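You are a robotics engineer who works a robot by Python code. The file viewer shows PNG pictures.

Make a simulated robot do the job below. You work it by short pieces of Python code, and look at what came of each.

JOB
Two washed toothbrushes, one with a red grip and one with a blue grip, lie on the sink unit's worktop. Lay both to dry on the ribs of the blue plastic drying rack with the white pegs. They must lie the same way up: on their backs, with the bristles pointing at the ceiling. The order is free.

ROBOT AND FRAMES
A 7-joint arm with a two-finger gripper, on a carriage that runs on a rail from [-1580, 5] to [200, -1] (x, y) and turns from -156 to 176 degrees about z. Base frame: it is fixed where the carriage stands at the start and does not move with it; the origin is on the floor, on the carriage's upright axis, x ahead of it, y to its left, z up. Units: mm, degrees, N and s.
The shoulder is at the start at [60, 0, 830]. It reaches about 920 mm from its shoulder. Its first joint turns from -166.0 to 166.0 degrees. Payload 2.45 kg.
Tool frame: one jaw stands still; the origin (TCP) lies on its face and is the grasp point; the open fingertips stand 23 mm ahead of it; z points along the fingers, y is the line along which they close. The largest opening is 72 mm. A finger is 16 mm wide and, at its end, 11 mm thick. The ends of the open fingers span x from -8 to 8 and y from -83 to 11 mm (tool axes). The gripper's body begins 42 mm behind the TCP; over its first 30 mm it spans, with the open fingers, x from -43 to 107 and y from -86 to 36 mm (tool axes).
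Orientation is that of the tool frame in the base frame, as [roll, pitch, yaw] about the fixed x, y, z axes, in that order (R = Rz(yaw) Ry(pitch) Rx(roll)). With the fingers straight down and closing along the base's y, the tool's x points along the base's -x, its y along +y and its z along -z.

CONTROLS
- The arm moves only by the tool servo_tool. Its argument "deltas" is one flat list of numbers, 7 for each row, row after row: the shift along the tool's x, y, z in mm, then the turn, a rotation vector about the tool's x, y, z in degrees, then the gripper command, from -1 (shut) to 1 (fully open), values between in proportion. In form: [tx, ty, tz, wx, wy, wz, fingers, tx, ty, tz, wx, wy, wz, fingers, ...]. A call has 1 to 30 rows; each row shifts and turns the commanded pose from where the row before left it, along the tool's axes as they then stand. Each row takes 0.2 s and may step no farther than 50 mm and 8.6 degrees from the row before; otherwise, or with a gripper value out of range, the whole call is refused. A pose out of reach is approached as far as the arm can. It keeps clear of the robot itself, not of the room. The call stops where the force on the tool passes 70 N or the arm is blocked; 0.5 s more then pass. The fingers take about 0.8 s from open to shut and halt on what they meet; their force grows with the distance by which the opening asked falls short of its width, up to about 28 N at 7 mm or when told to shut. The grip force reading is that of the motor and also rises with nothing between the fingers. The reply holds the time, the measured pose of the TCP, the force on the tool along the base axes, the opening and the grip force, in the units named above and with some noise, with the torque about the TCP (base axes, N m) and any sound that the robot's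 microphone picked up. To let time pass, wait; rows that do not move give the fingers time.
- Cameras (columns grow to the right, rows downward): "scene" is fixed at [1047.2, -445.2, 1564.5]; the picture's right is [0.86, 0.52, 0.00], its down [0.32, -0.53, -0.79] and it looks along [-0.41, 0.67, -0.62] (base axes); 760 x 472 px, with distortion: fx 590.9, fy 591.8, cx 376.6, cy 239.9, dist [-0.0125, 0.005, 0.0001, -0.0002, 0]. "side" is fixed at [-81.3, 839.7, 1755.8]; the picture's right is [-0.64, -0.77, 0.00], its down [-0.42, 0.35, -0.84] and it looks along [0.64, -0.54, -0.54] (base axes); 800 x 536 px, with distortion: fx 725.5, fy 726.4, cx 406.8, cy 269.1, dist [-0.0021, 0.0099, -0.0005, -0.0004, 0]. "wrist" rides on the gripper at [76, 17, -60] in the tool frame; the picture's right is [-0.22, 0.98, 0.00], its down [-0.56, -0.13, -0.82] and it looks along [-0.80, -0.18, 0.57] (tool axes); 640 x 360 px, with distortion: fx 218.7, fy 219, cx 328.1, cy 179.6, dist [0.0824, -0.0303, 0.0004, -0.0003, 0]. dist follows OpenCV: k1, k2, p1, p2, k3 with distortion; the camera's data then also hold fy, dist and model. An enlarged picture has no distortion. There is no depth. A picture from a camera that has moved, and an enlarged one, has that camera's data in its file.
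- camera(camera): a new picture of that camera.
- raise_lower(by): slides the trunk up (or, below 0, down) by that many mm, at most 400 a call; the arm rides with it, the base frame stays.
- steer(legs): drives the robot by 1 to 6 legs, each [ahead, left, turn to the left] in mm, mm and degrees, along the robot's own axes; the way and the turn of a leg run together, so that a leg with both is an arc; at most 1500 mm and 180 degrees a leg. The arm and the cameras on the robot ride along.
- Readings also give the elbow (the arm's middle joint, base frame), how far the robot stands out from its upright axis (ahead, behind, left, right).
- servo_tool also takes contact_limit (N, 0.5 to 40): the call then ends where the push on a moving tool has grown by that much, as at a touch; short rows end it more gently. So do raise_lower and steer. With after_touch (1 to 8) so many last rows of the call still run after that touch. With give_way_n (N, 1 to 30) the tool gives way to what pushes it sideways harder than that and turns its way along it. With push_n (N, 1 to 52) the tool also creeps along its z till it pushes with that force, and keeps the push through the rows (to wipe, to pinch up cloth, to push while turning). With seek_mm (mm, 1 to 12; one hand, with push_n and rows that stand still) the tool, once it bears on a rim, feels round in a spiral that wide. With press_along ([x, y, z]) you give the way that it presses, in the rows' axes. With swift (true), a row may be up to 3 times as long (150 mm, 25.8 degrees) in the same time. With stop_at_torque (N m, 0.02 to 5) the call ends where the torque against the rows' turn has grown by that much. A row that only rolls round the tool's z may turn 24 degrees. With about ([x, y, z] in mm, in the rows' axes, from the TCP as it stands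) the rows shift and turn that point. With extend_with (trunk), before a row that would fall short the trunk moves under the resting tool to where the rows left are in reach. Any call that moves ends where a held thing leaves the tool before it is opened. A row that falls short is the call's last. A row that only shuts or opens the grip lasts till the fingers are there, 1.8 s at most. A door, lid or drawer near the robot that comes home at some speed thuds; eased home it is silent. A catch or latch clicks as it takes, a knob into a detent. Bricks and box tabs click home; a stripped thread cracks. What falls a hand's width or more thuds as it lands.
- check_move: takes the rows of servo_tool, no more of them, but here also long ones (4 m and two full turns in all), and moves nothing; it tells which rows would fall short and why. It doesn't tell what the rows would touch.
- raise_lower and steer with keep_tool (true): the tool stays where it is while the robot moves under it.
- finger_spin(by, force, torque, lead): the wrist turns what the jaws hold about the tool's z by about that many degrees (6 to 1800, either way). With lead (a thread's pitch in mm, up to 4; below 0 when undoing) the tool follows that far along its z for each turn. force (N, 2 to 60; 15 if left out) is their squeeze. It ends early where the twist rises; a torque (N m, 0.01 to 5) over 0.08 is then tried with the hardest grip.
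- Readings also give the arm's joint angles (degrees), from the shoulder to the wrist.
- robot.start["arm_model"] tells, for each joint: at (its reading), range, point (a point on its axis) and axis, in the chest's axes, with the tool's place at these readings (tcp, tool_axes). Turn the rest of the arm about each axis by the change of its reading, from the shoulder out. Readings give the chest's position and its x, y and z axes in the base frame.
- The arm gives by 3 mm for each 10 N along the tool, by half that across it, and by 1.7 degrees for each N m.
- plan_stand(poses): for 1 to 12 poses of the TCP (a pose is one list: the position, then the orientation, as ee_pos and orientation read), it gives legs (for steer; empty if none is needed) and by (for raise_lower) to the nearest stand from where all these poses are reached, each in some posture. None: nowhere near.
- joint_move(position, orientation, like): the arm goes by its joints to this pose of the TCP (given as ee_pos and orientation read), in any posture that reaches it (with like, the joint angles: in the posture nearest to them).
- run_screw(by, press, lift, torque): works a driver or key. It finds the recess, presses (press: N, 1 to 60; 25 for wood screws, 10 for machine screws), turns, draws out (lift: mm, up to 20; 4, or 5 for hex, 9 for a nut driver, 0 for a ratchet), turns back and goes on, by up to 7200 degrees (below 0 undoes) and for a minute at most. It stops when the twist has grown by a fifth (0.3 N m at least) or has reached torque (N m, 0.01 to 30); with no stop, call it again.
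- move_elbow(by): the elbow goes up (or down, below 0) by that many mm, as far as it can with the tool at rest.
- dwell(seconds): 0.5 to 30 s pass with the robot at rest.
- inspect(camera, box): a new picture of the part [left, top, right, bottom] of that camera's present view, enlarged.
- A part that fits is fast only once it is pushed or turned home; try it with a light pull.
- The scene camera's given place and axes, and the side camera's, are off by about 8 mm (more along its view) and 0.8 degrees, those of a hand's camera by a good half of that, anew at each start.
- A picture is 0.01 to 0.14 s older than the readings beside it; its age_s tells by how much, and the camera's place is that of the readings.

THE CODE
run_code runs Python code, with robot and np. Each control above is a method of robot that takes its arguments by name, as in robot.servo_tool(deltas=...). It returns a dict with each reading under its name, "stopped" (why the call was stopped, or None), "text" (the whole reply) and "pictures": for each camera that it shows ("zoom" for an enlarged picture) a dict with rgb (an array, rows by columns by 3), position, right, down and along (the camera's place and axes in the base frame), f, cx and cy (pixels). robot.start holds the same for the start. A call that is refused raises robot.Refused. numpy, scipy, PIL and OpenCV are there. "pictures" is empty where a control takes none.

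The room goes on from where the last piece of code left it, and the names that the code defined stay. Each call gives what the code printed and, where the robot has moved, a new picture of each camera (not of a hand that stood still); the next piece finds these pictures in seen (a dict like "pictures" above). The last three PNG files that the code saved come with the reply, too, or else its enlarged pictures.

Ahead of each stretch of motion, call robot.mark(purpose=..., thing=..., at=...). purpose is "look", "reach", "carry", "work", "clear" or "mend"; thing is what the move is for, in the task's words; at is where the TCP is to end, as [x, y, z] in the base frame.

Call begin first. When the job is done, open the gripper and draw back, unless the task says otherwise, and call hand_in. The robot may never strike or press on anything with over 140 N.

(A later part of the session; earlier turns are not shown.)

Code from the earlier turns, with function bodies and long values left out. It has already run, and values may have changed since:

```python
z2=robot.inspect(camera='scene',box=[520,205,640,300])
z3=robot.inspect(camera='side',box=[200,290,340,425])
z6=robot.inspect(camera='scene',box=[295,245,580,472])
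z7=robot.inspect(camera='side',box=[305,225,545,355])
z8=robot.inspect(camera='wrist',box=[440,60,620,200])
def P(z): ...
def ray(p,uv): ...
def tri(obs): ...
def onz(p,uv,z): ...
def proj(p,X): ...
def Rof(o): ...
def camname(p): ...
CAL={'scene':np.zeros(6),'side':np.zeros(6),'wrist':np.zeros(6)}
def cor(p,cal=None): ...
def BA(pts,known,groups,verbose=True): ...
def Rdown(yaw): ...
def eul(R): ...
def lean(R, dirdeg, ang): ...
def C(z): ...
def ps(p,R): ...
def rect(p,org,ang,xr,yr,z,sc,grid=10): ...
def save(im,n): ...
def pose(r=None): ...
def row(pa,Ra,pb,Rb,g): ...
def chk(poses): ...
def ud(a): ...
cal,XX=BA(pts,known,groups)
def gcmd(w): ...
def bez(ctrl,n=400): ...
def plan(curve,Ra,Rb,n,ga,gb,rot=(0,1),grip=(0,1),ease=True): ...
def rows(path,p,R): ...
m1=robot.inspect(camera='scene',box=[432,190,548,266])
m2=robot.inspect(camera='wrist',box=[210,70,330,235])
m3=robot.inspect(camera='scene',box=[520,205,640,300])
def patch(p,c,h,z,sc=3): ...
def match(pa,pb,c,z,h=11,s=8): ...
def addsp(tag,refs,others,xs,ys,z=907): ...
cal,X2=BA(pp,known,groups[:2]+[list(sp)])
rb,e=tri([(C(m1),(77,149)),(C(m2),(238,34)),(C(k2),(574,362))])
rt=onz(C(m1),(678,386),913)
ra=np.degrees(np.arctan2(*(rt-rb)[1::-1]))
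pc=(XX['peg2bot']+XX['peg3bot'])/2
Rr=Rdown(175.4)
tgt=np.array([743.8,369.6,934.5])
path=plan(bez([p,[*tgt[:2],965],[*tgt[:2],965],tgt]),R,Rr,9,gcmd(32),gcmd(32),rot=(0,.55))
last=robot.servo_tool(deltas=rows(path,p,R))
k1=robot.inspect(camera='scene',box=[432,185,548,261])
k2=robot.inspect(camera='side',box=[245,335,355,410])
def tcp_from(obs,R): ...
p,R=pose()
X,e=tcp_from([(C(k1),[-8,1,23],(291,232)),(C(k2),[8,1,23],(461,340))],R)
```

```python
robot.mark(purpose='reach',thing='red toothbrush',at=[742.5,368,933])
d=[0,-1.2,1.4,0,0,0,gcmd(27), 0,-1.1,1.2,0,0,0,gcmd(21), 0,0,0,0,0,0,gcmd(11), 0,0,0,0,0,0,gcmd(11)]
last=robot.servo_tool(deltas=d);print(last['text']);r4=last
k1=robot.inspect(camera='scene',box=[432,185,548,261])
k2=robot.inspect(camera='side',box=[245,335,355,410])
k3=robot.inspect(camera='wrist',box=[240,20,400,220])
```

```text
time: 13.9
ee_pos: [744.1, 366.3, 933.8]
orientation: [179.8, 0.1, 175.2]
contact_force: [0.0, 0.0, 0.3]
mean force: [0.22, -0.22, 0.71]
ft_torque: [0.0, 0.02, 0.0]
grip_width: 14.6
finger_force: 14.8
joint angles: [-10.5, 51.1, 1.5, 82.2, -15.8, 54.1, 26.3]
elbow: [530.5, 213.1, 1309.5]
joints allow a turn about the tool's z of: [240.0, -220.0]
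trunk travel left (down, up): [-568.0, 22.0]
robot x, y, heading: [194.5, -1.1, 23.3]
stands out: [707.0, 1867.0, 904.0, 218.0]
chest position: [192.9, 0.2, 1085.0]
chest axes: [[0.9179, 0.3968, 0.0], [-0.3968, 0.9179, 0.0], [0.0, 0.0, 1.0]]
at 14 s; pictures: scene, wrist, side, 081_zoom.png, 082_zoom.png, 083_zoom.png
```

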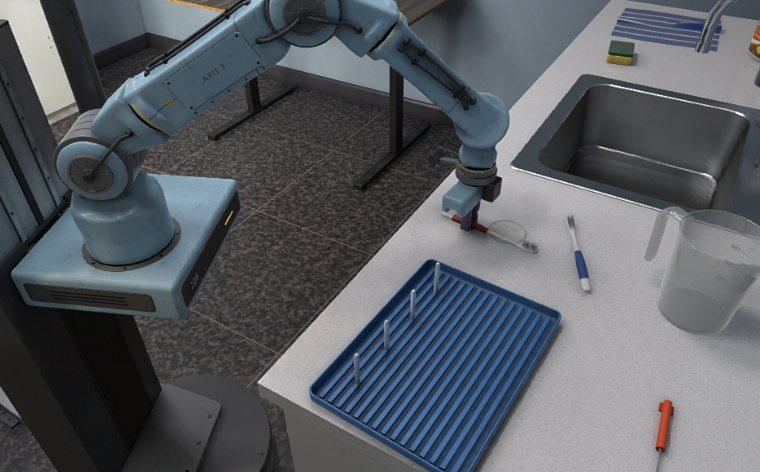

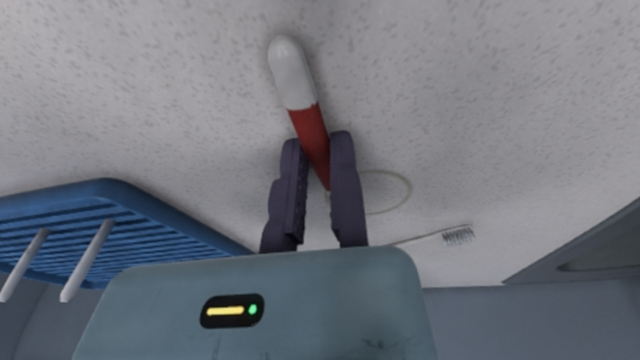

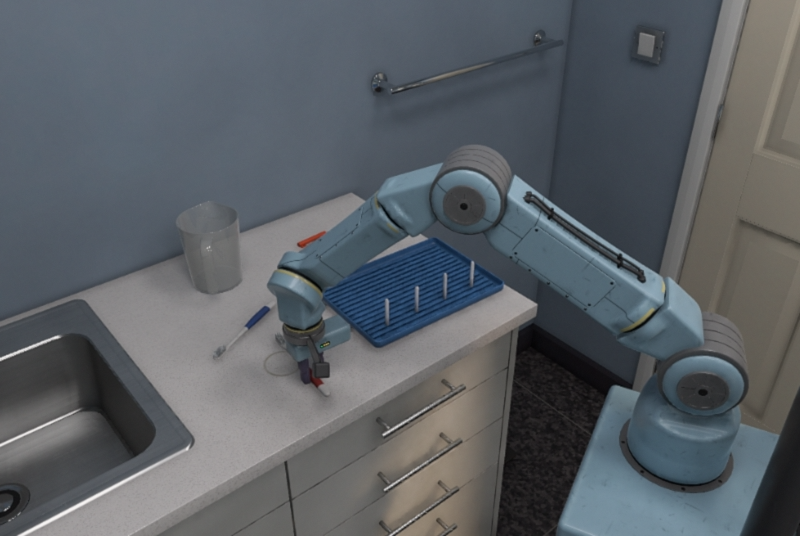

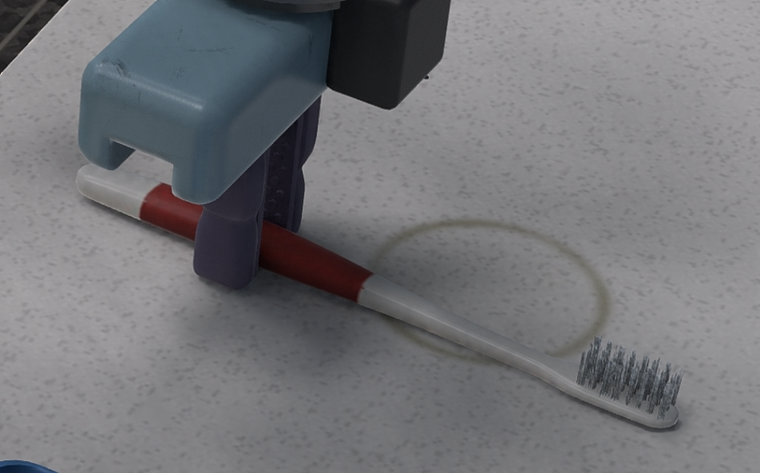

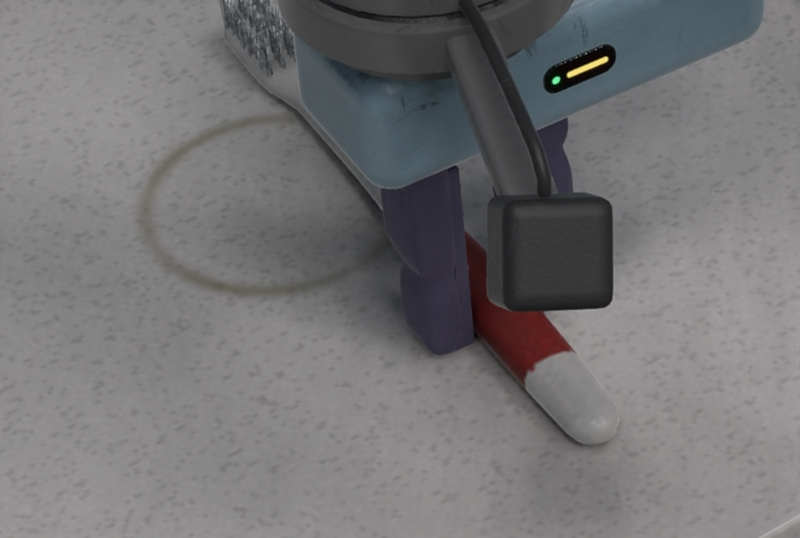

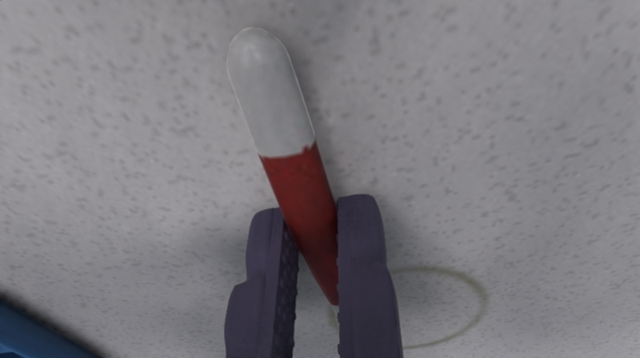

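```python
RA=-2.92;U=ud(RA);V=ud(RA+90);Z=np.array([0,0,1.])
pegs=[XX[f'peg{i}top'] for i in (1,2,3,4)]
def pegclear(path,p,R):
    m=1e9;P_=[(p,R)]+[(a,b) for a,b,_ in path]
    for (a,Ra),(b,Rb) in zip(P_[:-1],P_[1:]):
        for t in np.linspace(0,1,6):
            B=a+(b-a)*t+np.array([[x,-7.5,19] for x in range(-132,60,4)])@Rb.T
            for q in pegs:
                dd=np.hypot(np.linalg.norm(B[:,:2]-q[:2],axis=1),np.maximum(B[:,2]-q[2],0))-4-8
                m=min(m,dd.min())
    return m
p,R=pose()
tgt=pc+32.5*U+7.5*V;tgt[2]=951
Rp=Rdown(180+RA)
cv=bez([p,p+[0,0,110],[*((p+tgt)[:2]/2),1030],tgt+[0,0,85],tgt+[0,0,75],tgt])
path=plan(cv,R,Rp,20,gcmd(11),gcmd(11),rot=(.15,.7))
print(tgt,cv[:,2].max(),pegclear(path,p,R))
assert pegclear(path,p,R)>15
robot.mark(purpose='carry',thing='red toothbrush',at=[float(tgt[0]),float(tgt[1]),940.5])
last=robot.servo_tool(deltas=rows(path,p,R));print(last['text']);r5=last
k1=robot.inspect(camera='scene',box=[375,290,535,390])
k2=robot.inspect(camera='side',box=[350,245,470,325])
k3=robot.inspect(camera='wrist',box=[240,20,400,220])
```

```text
[796.91042976  73.89863154 951.        ] 1027.9953161850367 10.891543981209452
Traceback (most recent call last):
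  File "code21", line 19, in <module>
    assert pegclear(path,p,R)>15
           ^^^^^^^^^^^^^^^^^^^^^
AssertionError
at 14 s; pictures: none, as the robot has not moved
```

```python
cv=bez([p,p+[0,0,100],[*((p+tgt)[:2]/2),1035],tgt+[0,0,100],tgt+[0,0,95],tgt])
path=plan(cv,R,Rp,20,gcmd(11),gcmd(11),rot=(.15,.7))
print(tgt,cv[:,2].max(),pegclear(path,p,R))
assert pegclear(path,p,R)>14
robot.mark(purpose='carry',thing='red toothbrush',at=[float(tgt[0]),float(tgt[1]),940.5])
last=robot.servo_tool(deltas=rows(path,p,R));print(last['text']);r5=last
k1=robot.inspect(camera='scene',box=[375,290,535,390])
k2=robot.inspect(camera='side',box=[350,245,470,325])
k3=robot.inspect(camera='wrist',box=[240,20,400,220])
```

```text
[796.91042976  73.89863154 951.        ] 1036.4246866072115 19.788765943922822
rows 20 max step 31.6 0.2
time: 18.2
ee_pos: [797.5, 75.2, 951.2]
orientation: [-179.8, 0.2, 177.3]
contact_force: [0.5, 0.2, -0.4]
ft_torque: [-0.05, 0.0, 0.04]
grip_width: 14.6
finger_force: 15.2
joint angles: [18.4, 44.0, 0.8, 94.7, -13.8, 48.0, -3.4]
elbow: [557.4, 50.4, 1352.7]
joints allow a turn about the tool's z of: [280.0, -200.0]
trunk travel left (down, up): [-568.0, 22.0]
robot x, y, heading: [194.5, -1.1, 23.3]
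stands out: [646.0, 1867.0, 904.0, 250.0]
chest position: [192.8, 0.2, 1085.1]
chest axes: [[0.9179, 0.3968, 0.0], [-0.3968, 0.9179, 0.0], [0.0, 0.0, 1.0]]
at 18 s; pictures: scene, wrist, side, 086_zoom.png, 087_zoom.png, 088_zoom.png
```

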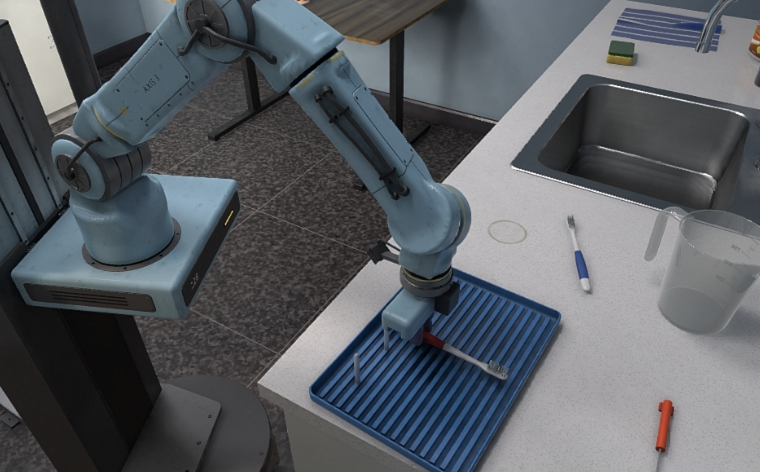

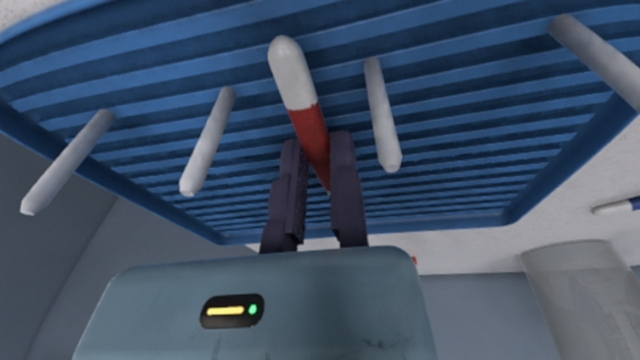

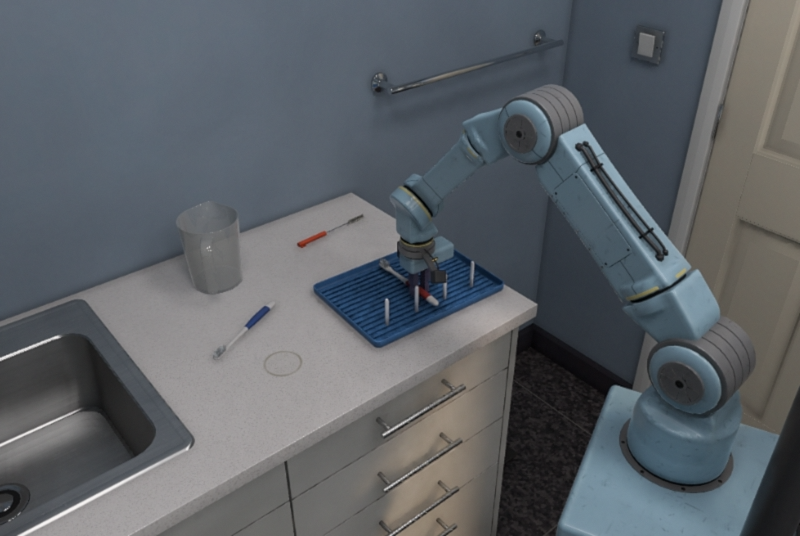

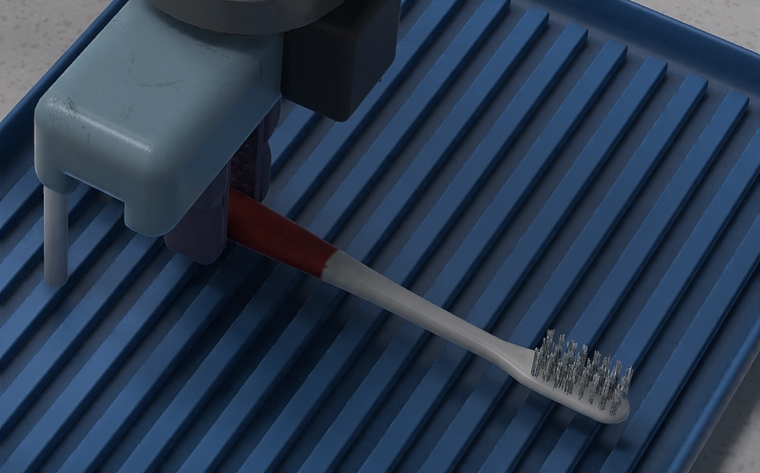

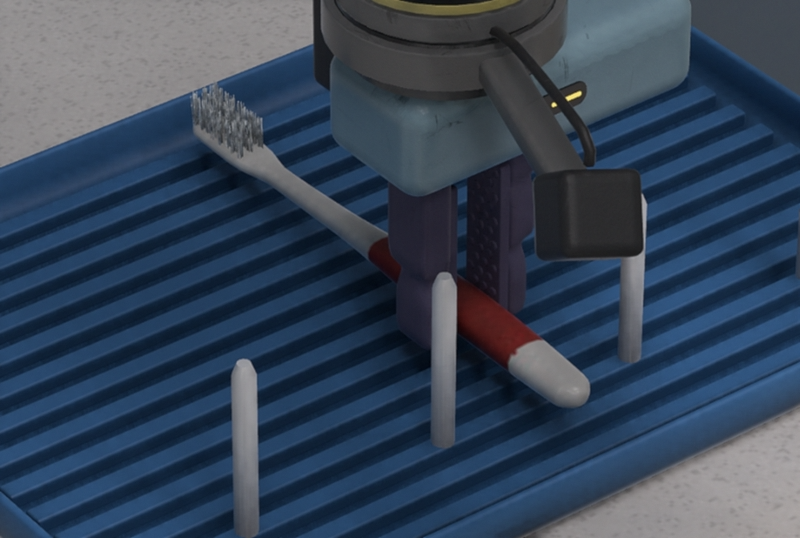

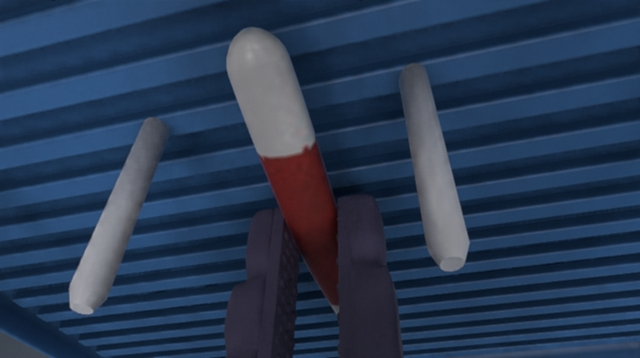

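```python
robot.mark(purpose='carry',thing='red toothbrush',at=[797,74,940.5])
d=[]
for s in [3,3,2,1,1,1,1,1]: d+=[0,0,s,0,0,0,gcmd(11)]
last=robot.servo_tool(deltas=d,contact_limit=2);print(last['text']);r6=last
k1=robot.inspect(camera='scene',box=[375,290,535,390])
k2=robot.inspect(camera='side',box=[350,245,470,325])
k3=robot.inspect(camera='wrist',box=[240,20,400,220])
```

```text
time: 20.3
ee_pos: [798.2, 77.1, 942.0]
orientation: [-179.8, 0.2, 177.3]
contact_force: [0.4, -0.6, 0.5]
ft_torque: [0.02, -0.02, -0.02]
grip_width: 14.6
finger_force: 14.7
joint angles: [18.3, 44.9, 0.8, 94.9, -13.4, 46.7, -3.0]
elbow: [560.0, 49.5, 1346.4]
joints allow a turn about the tool's z of: [280.0, -200.0]
trunk travel left (down, up): [-568.0, 22.0]
robot x, y, heading: [194.5, -1.1, 23.3]
stands out: [646.0, 1867.0, 904.0, 249.0]
chest position: [192.9, 0.2, 1085.0]
chest axes: [[0.9179, 0.3968, 0.0], [-0.3968, 0.9179, 0.0], [0.0, 0.0, 1.0]]
stopped in row 8: the force on the tool changed by as much as was asked; the commanded pose now lies on the row's line, as far along as the tool got
at 20 s; pictures: scene, wrist, side, 091_zoom.png, 092_zoom.png, 093_zoom.png
```

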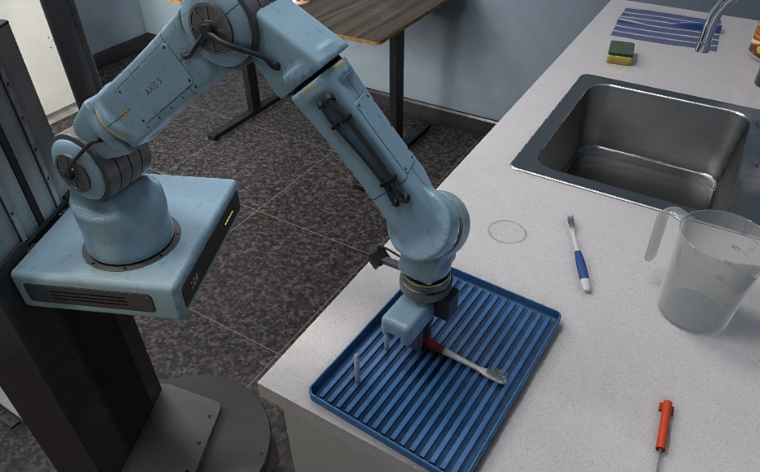

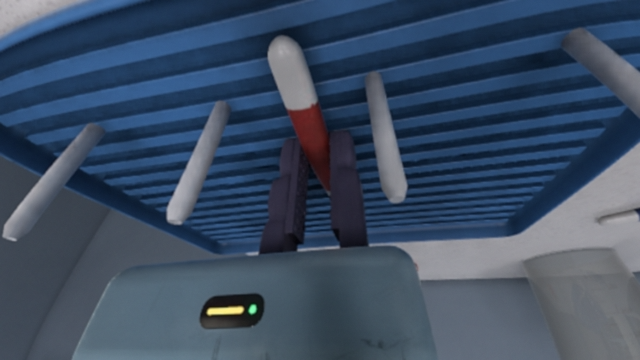

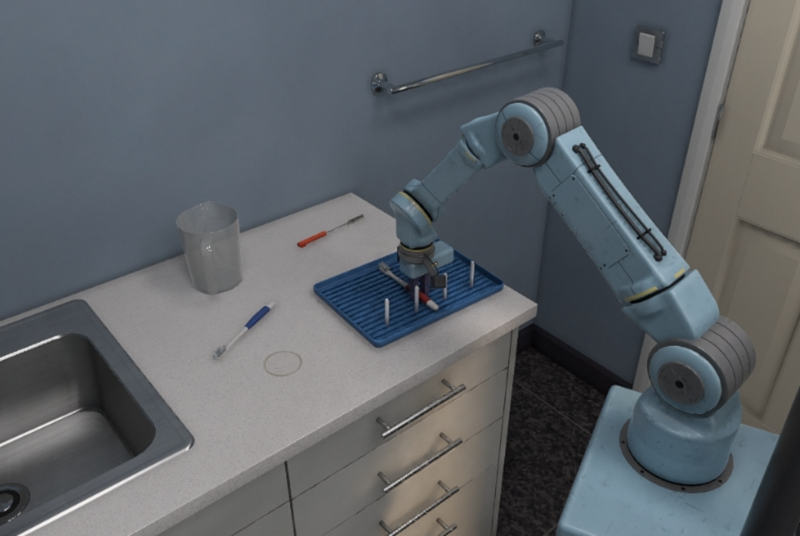

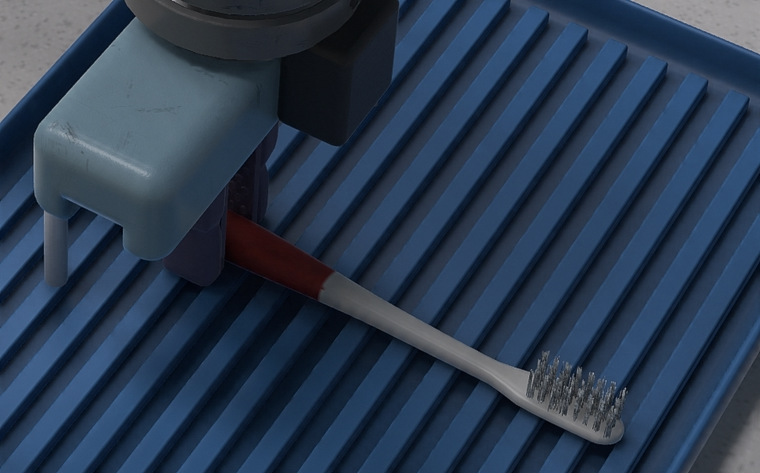

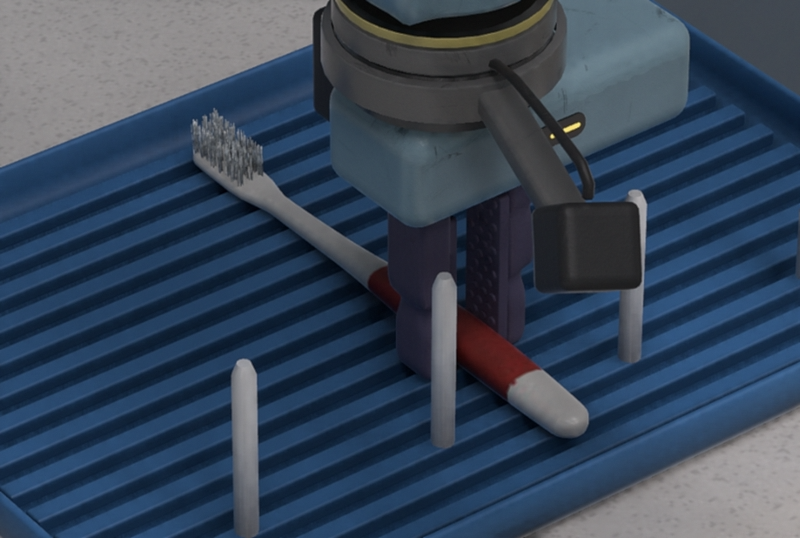

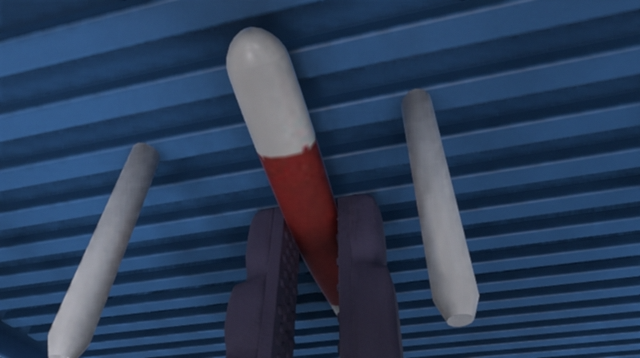

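```python
b0=robot.inspect(camera='scene',box=[520,205,640,300])
def bluec(z):
    a=P(z)['rgb'].astype(int);m=(a[...,2]-a[...,0]>35);m[:,:250]=False;ys,xs=np.nonzero(m);return xs.mean(),ys.mean()
print(bluec(b0),bluec(z2));assert np.hypot(*(np.array(bluec(b0))-bluec(z2)))<4
p,R=pose()
p=np.array([797.5,75.5,941.3])
BA_=115.1
cb=XX['blue_butt']+58*ud(BA_);cb[2]=916
Rb=lean(Rdown(180+BA_),BA_-90,9.5)
gb=cb+Rb@np.array([0,7.5+2.5,-21.5])
pre=gb+Rb@np.array([0,0,-30])
print(gb,pre)
pa=p+R@np.array([0,3,0])
cv=bez([pa,pa+[0,0,70],pa+[10,10,85],pre+Rb@np.array([0,0,-60])+[-25,-35,0],pre+Rb@np.array([0,0,-35]),pre])
path=plan(cv,R,Rb,25,gcmd(30),gcmd(30),rot=(.2,.95))
d=rows(path,pa,R)
print(robot.check_move(deltas=[0,3,0,0,0,0,gcmd(30)]+d)['text'])
print(np.array([np.r_[a,eul(b)] for a,b,_ in path]).round(0))
```

```text
(np.float64(384.5940134182006), np.float64(299.1926715981421)) (np.float64(384.5910104649168), np.float64(299.2281694973409))
[935.10798206 342.00774004 935.55466437] [930.6241232  339.90734706 965.14323242]
rows 25 max step 22.2 8.1
every row is in reach
[[ 7.980e+02  7.800e+01  9.430e+02 -1.800e+02  0.000e+00  1.770e+02]
 [ 7.980e+02  7.900e+01  9.470e+02 -1.800e+02  0.000e+00  1.770e+02]
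 [ 7.980e+02  7.900e+01  9.540e+02 -1.800e+02  0.000e+00  1.770e+02]
 [ 7.980e+02  8.000e+01  9.630e+02 -1.800e+02  0.000e+00  1.770e+02]
 [ 8.000e+02  8.200e+01  9.750e+02 -1.800e+02  0.000e+00  1.770e+02]
 [ 8.030e+02  8.900e+01  9.870e+02 -1.800e+02  0.000e+00 -1.790e+02]
 [ 8.090e+02  1.000e+02  9.970e+02 -1.790e+02  1.000e+00 -1.750e+02]
 [ 8.160e+02  1.150e+02  1.004e+03 -1.790e+02  1.000e+00 -1.700e+02]
 [ 8.240e+02  1.320e+02  1.009e+03 -1.790e+02  2.000e+00 -1.640e+02]
 [ 8.320e+02  1.500e+02  1.012e+03 -1.780e+02  2.000e+00 -1.570e+02]
 [ 8.410e+02  1.690e+02  1.014e+03 -1.780e+02  2.000e+00 -1.500e+02]
 [ 8.510e+02  1.890e+02  1.015e+03 -1.770e+02  2.000e+00 -1.430e+02]
 [ 8.600e+02  2.090e+02  1.014e+03 -1.760e+02  3.000e+00 -1.350e+02]
 [ 8.700e+02  2.290e+02  1.013e+03 -1.750e+02  3.000e+00 -1.270e+02]
 [ 8.790e+02  2.480e+02  1.012e+03 -1.750e+02  3.000e+00 -1.190e+02]
 [ 8.880e+02  2.670e+02  1.009e+03 -1.740e+02  3.000e+00 -1.110e+02]
 [ 8.970e+02  2.840e+02  1.006e+03 -1.730e+02  2.000e+00 -1.030e+02]
 [ 9.050e+02  2.990e+02  1.001e+03 -1.730e+02  2.000e+00 -9.600e+01]
 [ 9.120e+02  3.130e+02  9.960e+02 -1.720e+02  2.000e+00 -8.900e+01]
 [ 9.190e+02  3.240e+02  9.910e+02 -1.720e+02  1.000e+00 -8.200e+01]
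 [ 9.240e+02  3.320e+02  9.840e+02 -1.710e+02  1.000e+00 -7.700e+01]
 [ 9.280e+02  3.370e+02  9.770e+02 -1.710e+02  1.000e+00 -7.200e+01]
 [ 9.300e+02  3.390e+02  9.710e+02 -1.710e+02  0.000e+00 -6.700e+01]
 [ 9.300e+02  3.400e+02  9.670e+02 -1.700e+02  0.000e+00 -6.500e+01]
 [ 9.310e+02  3.400e+02  9.650e+02 -1.700e+02  0.000e+00 -6.500e+01]]
at 20 s; pictures: scene, wrist, side, 095_zoom.png
```

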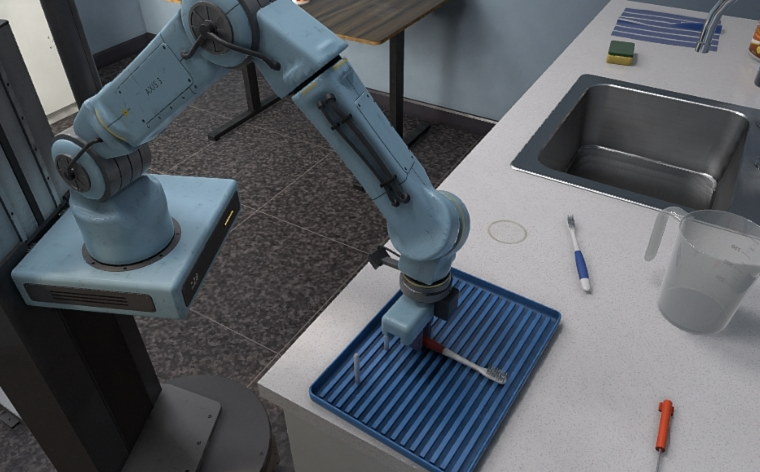

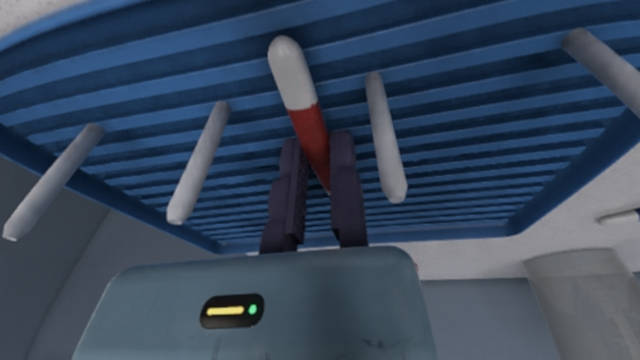

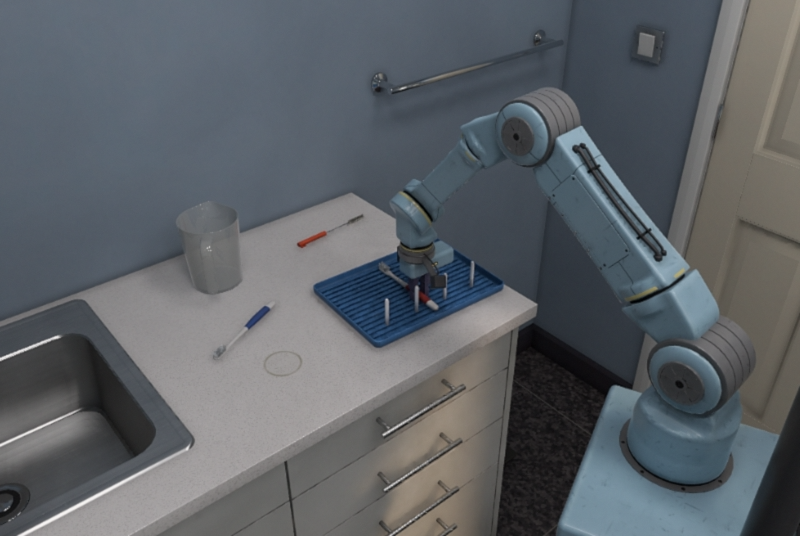

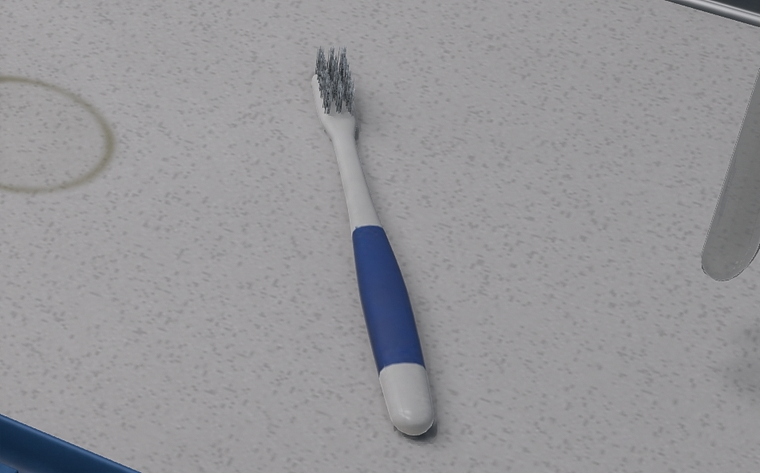

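```python
robot.mark(purpose='clear',thing='red toothbrush',at=pa.tolist())
last=robot.servo_tool(deltas=[0,0,0,0,0,0,gcmd(22), 0,1.5,0,0,0,0,gcmd(30), 0,1.5,0,0,0,0,gcmd(30)]);print(last['text'])
assert not last['stopped']
robot.mark(purpose='reach',thing='blue toothbrush',at=gb.tolist())
last=robot.servo_tool(deltas=d);print(last['text']);r7=last
k0=robot.inspect(camera='scene',box=[375,290,535,390])
k1=robot.inspect(camera='scene',box=[520,205,640,300])
k3=robot.inspect(camera='wrist',box=[220,20,400,220])
```

```text
time: 21.5
ee_pos: [796.9, 79.1, 940.1]
orientation: [-179.8, 0.2, 177.3]
contact_force: [0.1, -0.6, 2.1]
ft_torque: [0.03, 0.01, -0.03]
grip_width: 30.7
finger_force: 0.1
joint angles: [18.0, 44.9, 0.7, 94.8, -13.4, 46.7, -2.7]
elbow: [559.2, 52.9, 1345.6]
joints allow a turn about the tool's z of: [280.0, -200.0]
trunk travel left (down, up): [-568.0, 22.0]
robot x, y, heading: [194.5, -1.1, 23.3]
stands out: [647.0, 1867.0, 904.0, 247.0]
chest position: [192.8, 0.2, 1085.1]
chest axes: [[0.9179, 0.3967, 0.0001], [-0.3967, 0.9179, -0.0001], [-0.0001, 0.0, 1.0]]
time: 26.9
ee_pos: [931.6, 340.1, 963.8]
orientation: [-170.6, 0.1, -65.0]
contact_force: [0.0, 0.5, 0.3]
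ft_torque: [0.01, -0.03, 0.02]
grip_width: 30.7
finger_force: 0.1
joint angles: [3.0, 72.9, 20.0, 29.8, -44.0, 82.4, -108.1]
elbow: [615.0, 173.7, 1171.6]
joints allow a turn about the tool's z of: [290.0, -60.0]
trunk travel left (down, up): [-568.0, 22.0]
robot x, y, heading: [194.5, -1.1, 23.3]
stands out: [883.0, 1867.0, 904.0, 218.0]
chest position: [193.0, 0.3, 1085.1]
chest axes: [[0.9179, 0.3967, -0.0001], [-0.3967, 0.9179, 0.0], [0.0001, 0.0, 1.0]]
at 27 s; pictures: scene, wrist, side, 100_zoom.png, 101_zoom.png, 102_zoom.png
```

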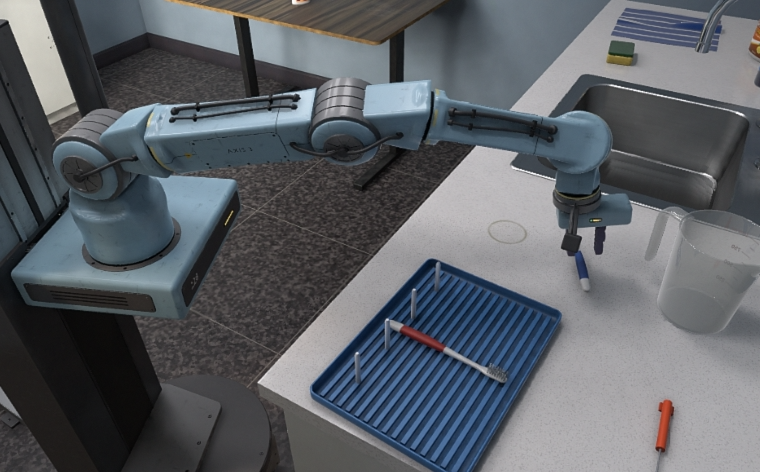

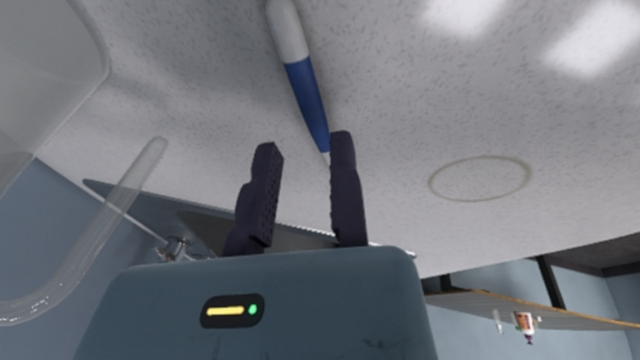

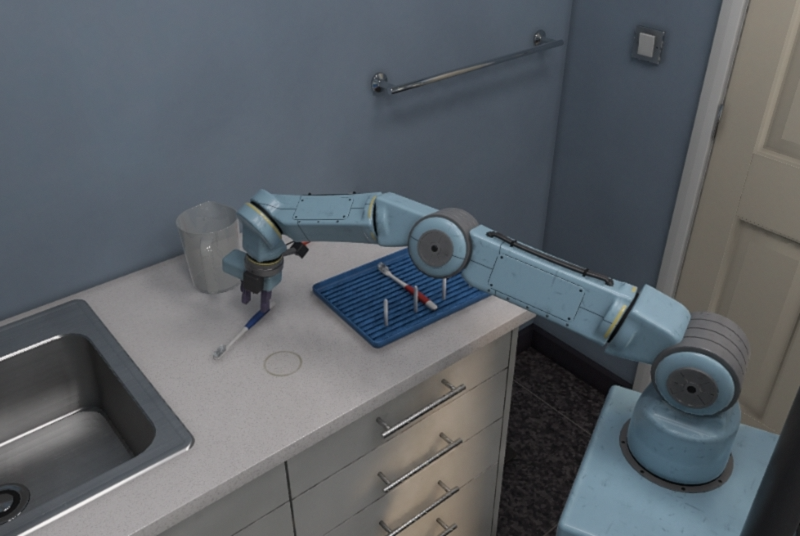

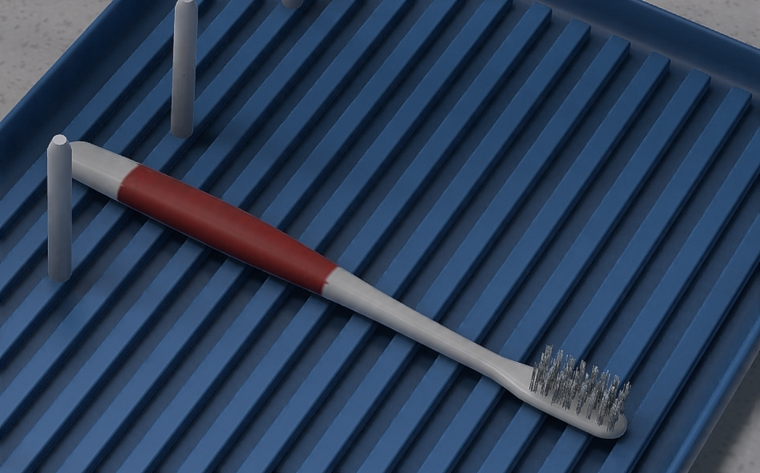

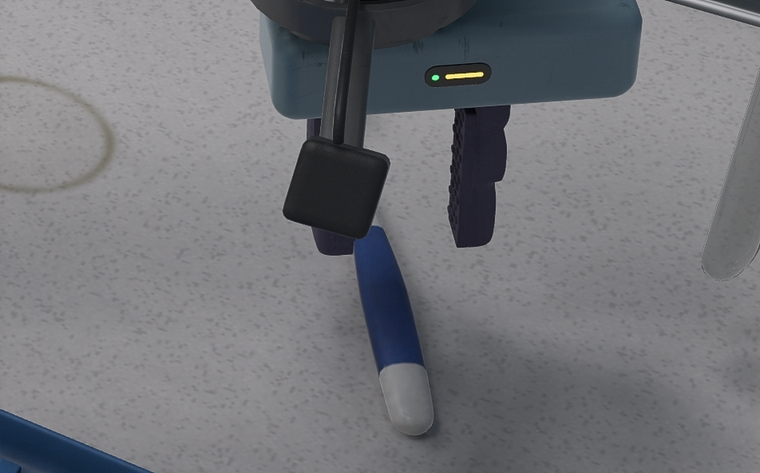

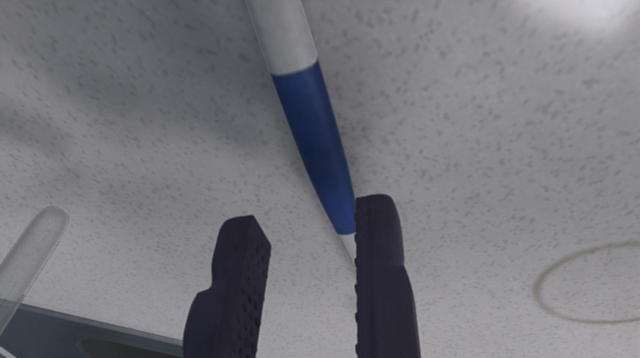

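```python
p,R=pose()
for nm,a,b in [('g0',(273,77),(318,62)),('mid',(301,157),(341,148)),('g1',(336,232),(356,228))]:
    A=onz(C(k3),a,916);B=onz(C(k3),b,916);print(nm,(R.T@(A-p)).round(1),(R.T@(B-p)).round(1),((A+B)/2).round(1))
print(R.T@(cb-p))
k2=robot.inspect(camera='side',box=[200,275,310,365])
print(proj(C(k1),p+R@np.array([8,-31.7,23])),proj(C(k2),p+np.array([[-8,-31.7,23],[8,-31.7,23],[-8,1,23]])@R.T))
```

```text
g0 [ 34.5 -18.   51.4] [36.9 -3.5 49. ] [963.7 315.8 916. ]
mid [  5.5 -19.   51.6] [ 8.  -3.9 49.1] [952.1 342.3 916. ]
g1 [-34.6 -16.5  51.2] [-32.3  -7.2  49.7] [935.5 378.9 916. ]
[-0.18644252 -9.35626734 49.99991029]
[[464.24299657 253.87093987]] [[340.88479056 176.18489481]
 [370.57561701 149.18149353]
 [428.23249921 215.60808907]]
at 27 s; pictures: 104_zoom.png
```

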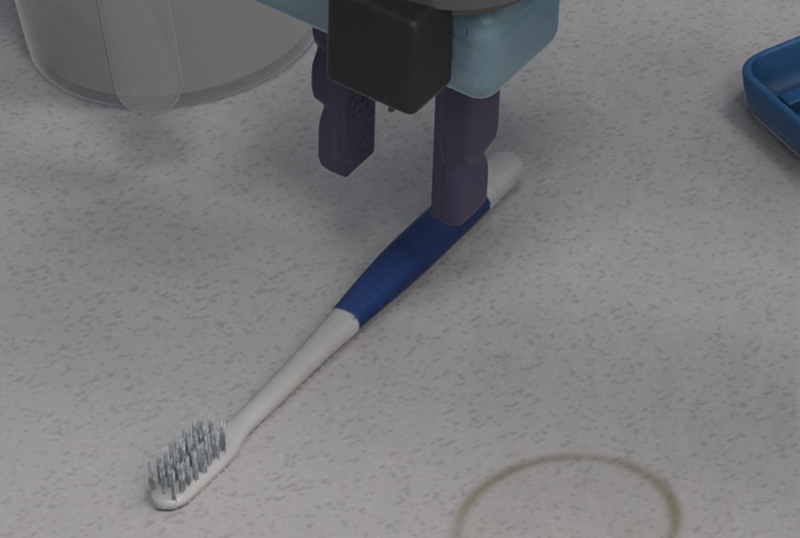

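```python
d=[]
for i,s in enumerate([4,4.9,4.9,5,4.2,3,2,1,1,1,1,1,1]): d+=[0,-0.75 if i<3 else 0,s,0,0,0,gcmd(30)]
t=robot.check_move(deltas=d)['text'];print(t);assert 'every row' in t
robot.mark(purpose='reach',thing='blue toothbrush',at=[937,343,935])
last=robot.servo_tool(deltas=d,contact_limit=2);print(last['text']);r8=last
k1=robot.inspect(camera='scene',box=[520,205,640,300])
k2=robot.inspect(camera='side',box=[200,275,310,365])
k3=robot.inspect(camera='wrist',box=[240,20,400,220])
```

```text
every row is in reach
time: 29.7
ee_pos: [937.5, 342.6, 934.8]
orientation: [-170.6, 0.1, -65.1]
contact_force: [0.6, 0.5, 0.8]
ft_torque: [0.02, -0.02, 0.02]
grip_width: 30.7
finger_force: 0.0
joint angles: [1.7, 78.7, 19.3, 21.5, -44.3, 84.9, -110.6]
elbow: [620.7, 183.2, 1126.9]
joints allow a turn about the tool's z of: [290.0, -60.0]
trunk travel left (down, up): [-568.0, 22.0]
robot x, y, heading: [194.5, -1.1, 23.3]
stands out: [891.0, 1867.0, 904.0, 219.0]
chest position: [192.8, 0.2, 1085.1]
chest axes: [[0.9179, 0.3968, 0.0], [-0.3968, 0.9179, 0.0], [0.0, 0.0, 1.0]]
stopped in row 11: the force on the tool changed by as much as was asked; the commanded pose now lies on the row's line, as far along as the tool got
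at 30 s; pictures: scene, wrist, side, 107_zoom.png, 108_zoom.png, 109_zoom.png
```

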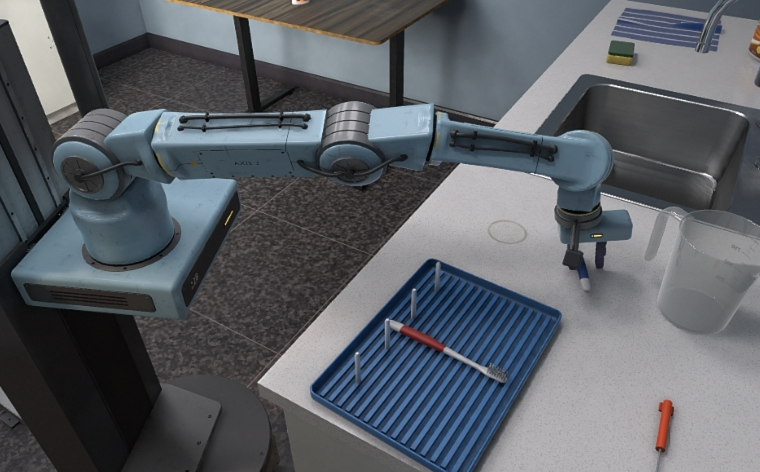

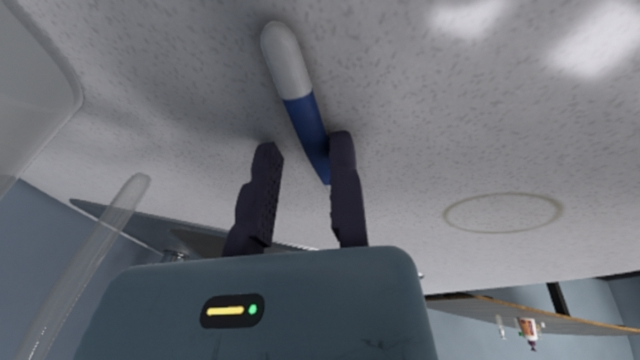

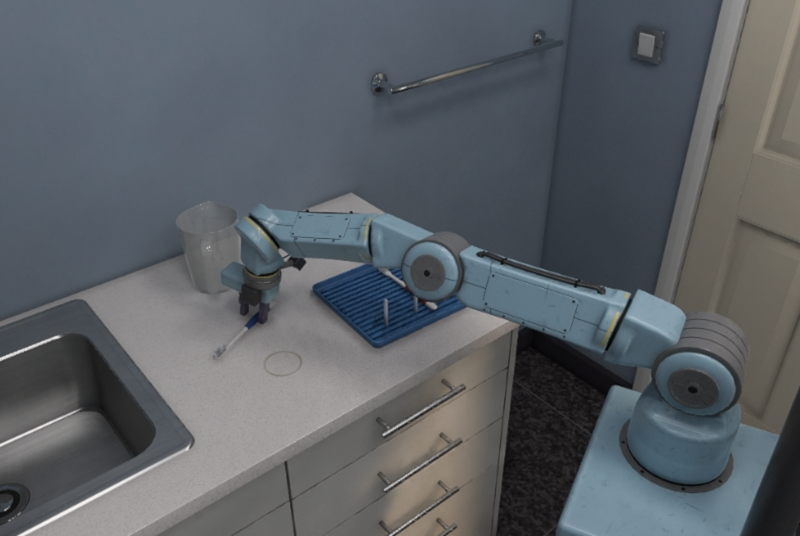

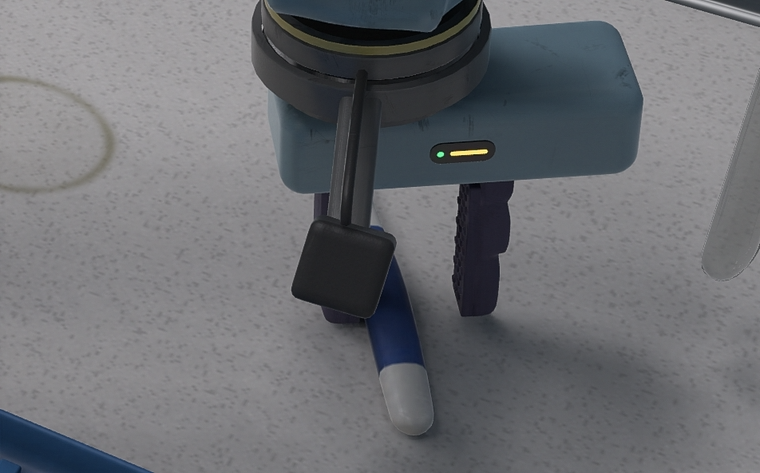

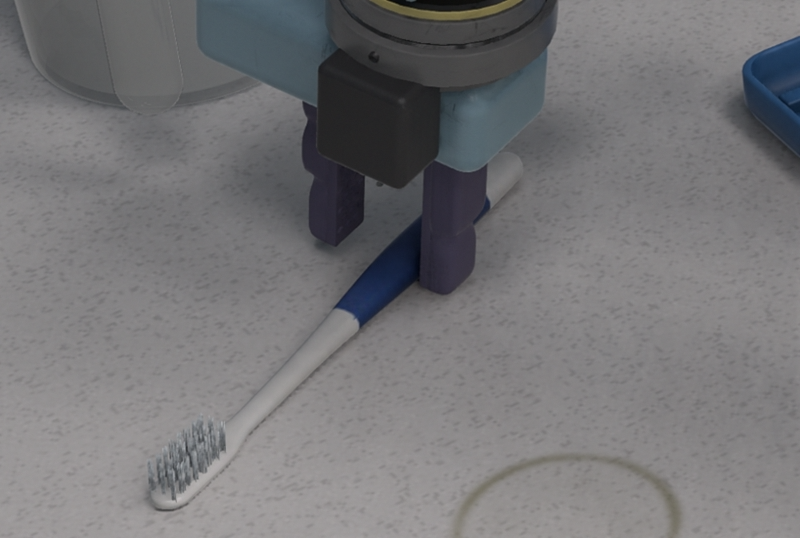

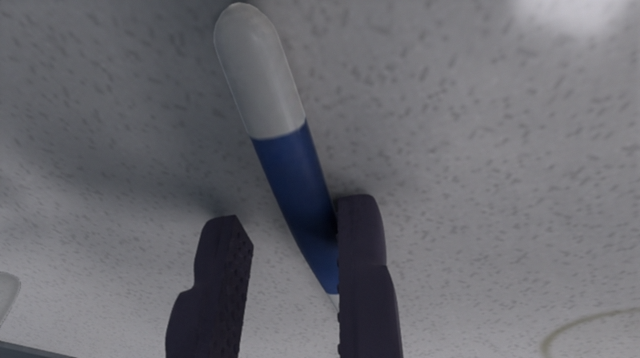

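```python
robot.mark(purpose='reach',thing='blue toothbrush',at=[937,343,935])
d=[0,0,0,0,0,0,gcmd(21), 0,0,0,0,0,0,gcmd(11), 0,0,0,0,0,0,gcmd(11)]
last=robot.servo_tool(deltas=d);print(last['text']);r9=last
k1=robot.inspect(camera='scene',box=[520,205,640,300])
k2=robot.inspect(camera='side',box=[200,275,310,365])
k3=robot.inspect(camera='wrist',box=[240,20,400,220])
```

```text
time: 30.8
ee_pos: [937.5, 342.6, 934.8]
orientation: [-170.6, 0.1, -65.1]
contact_force: [-0.3, 0.4, -0.2]
mean force: [-0.12, -0.1, 0.08]
ft_torque: [0.0, 0.0, -0.01]
grip_width: 14.3
finger_force: 14.5
joint angles: [1.7, 78.7, 19.3, 21.6, -44.3, 84.8, -110.5]
elbow: [619.8, 186.0, 1128.9]
joints allow a turn about the tool's z of: [290.0, -60.0]
trunk travel left (down, up): [-568.0, 22.0]
robot x, y, heading: [194.5, -1.1, 23.3]
stands out: [891.0, 1867.0, 904.0, 218.0]
chest position: [192.9, 0.2, 1085.1]
chest axes: [[0.9179, 0.3968, 0.0], [-0.3968, 0.9179, 0.0], [0.0, 0.0, 1.0]]
at 31 s; pictures: scene, wrist, side, 112_zoom.png, 113_zoom.png, 114_zoom.png
```

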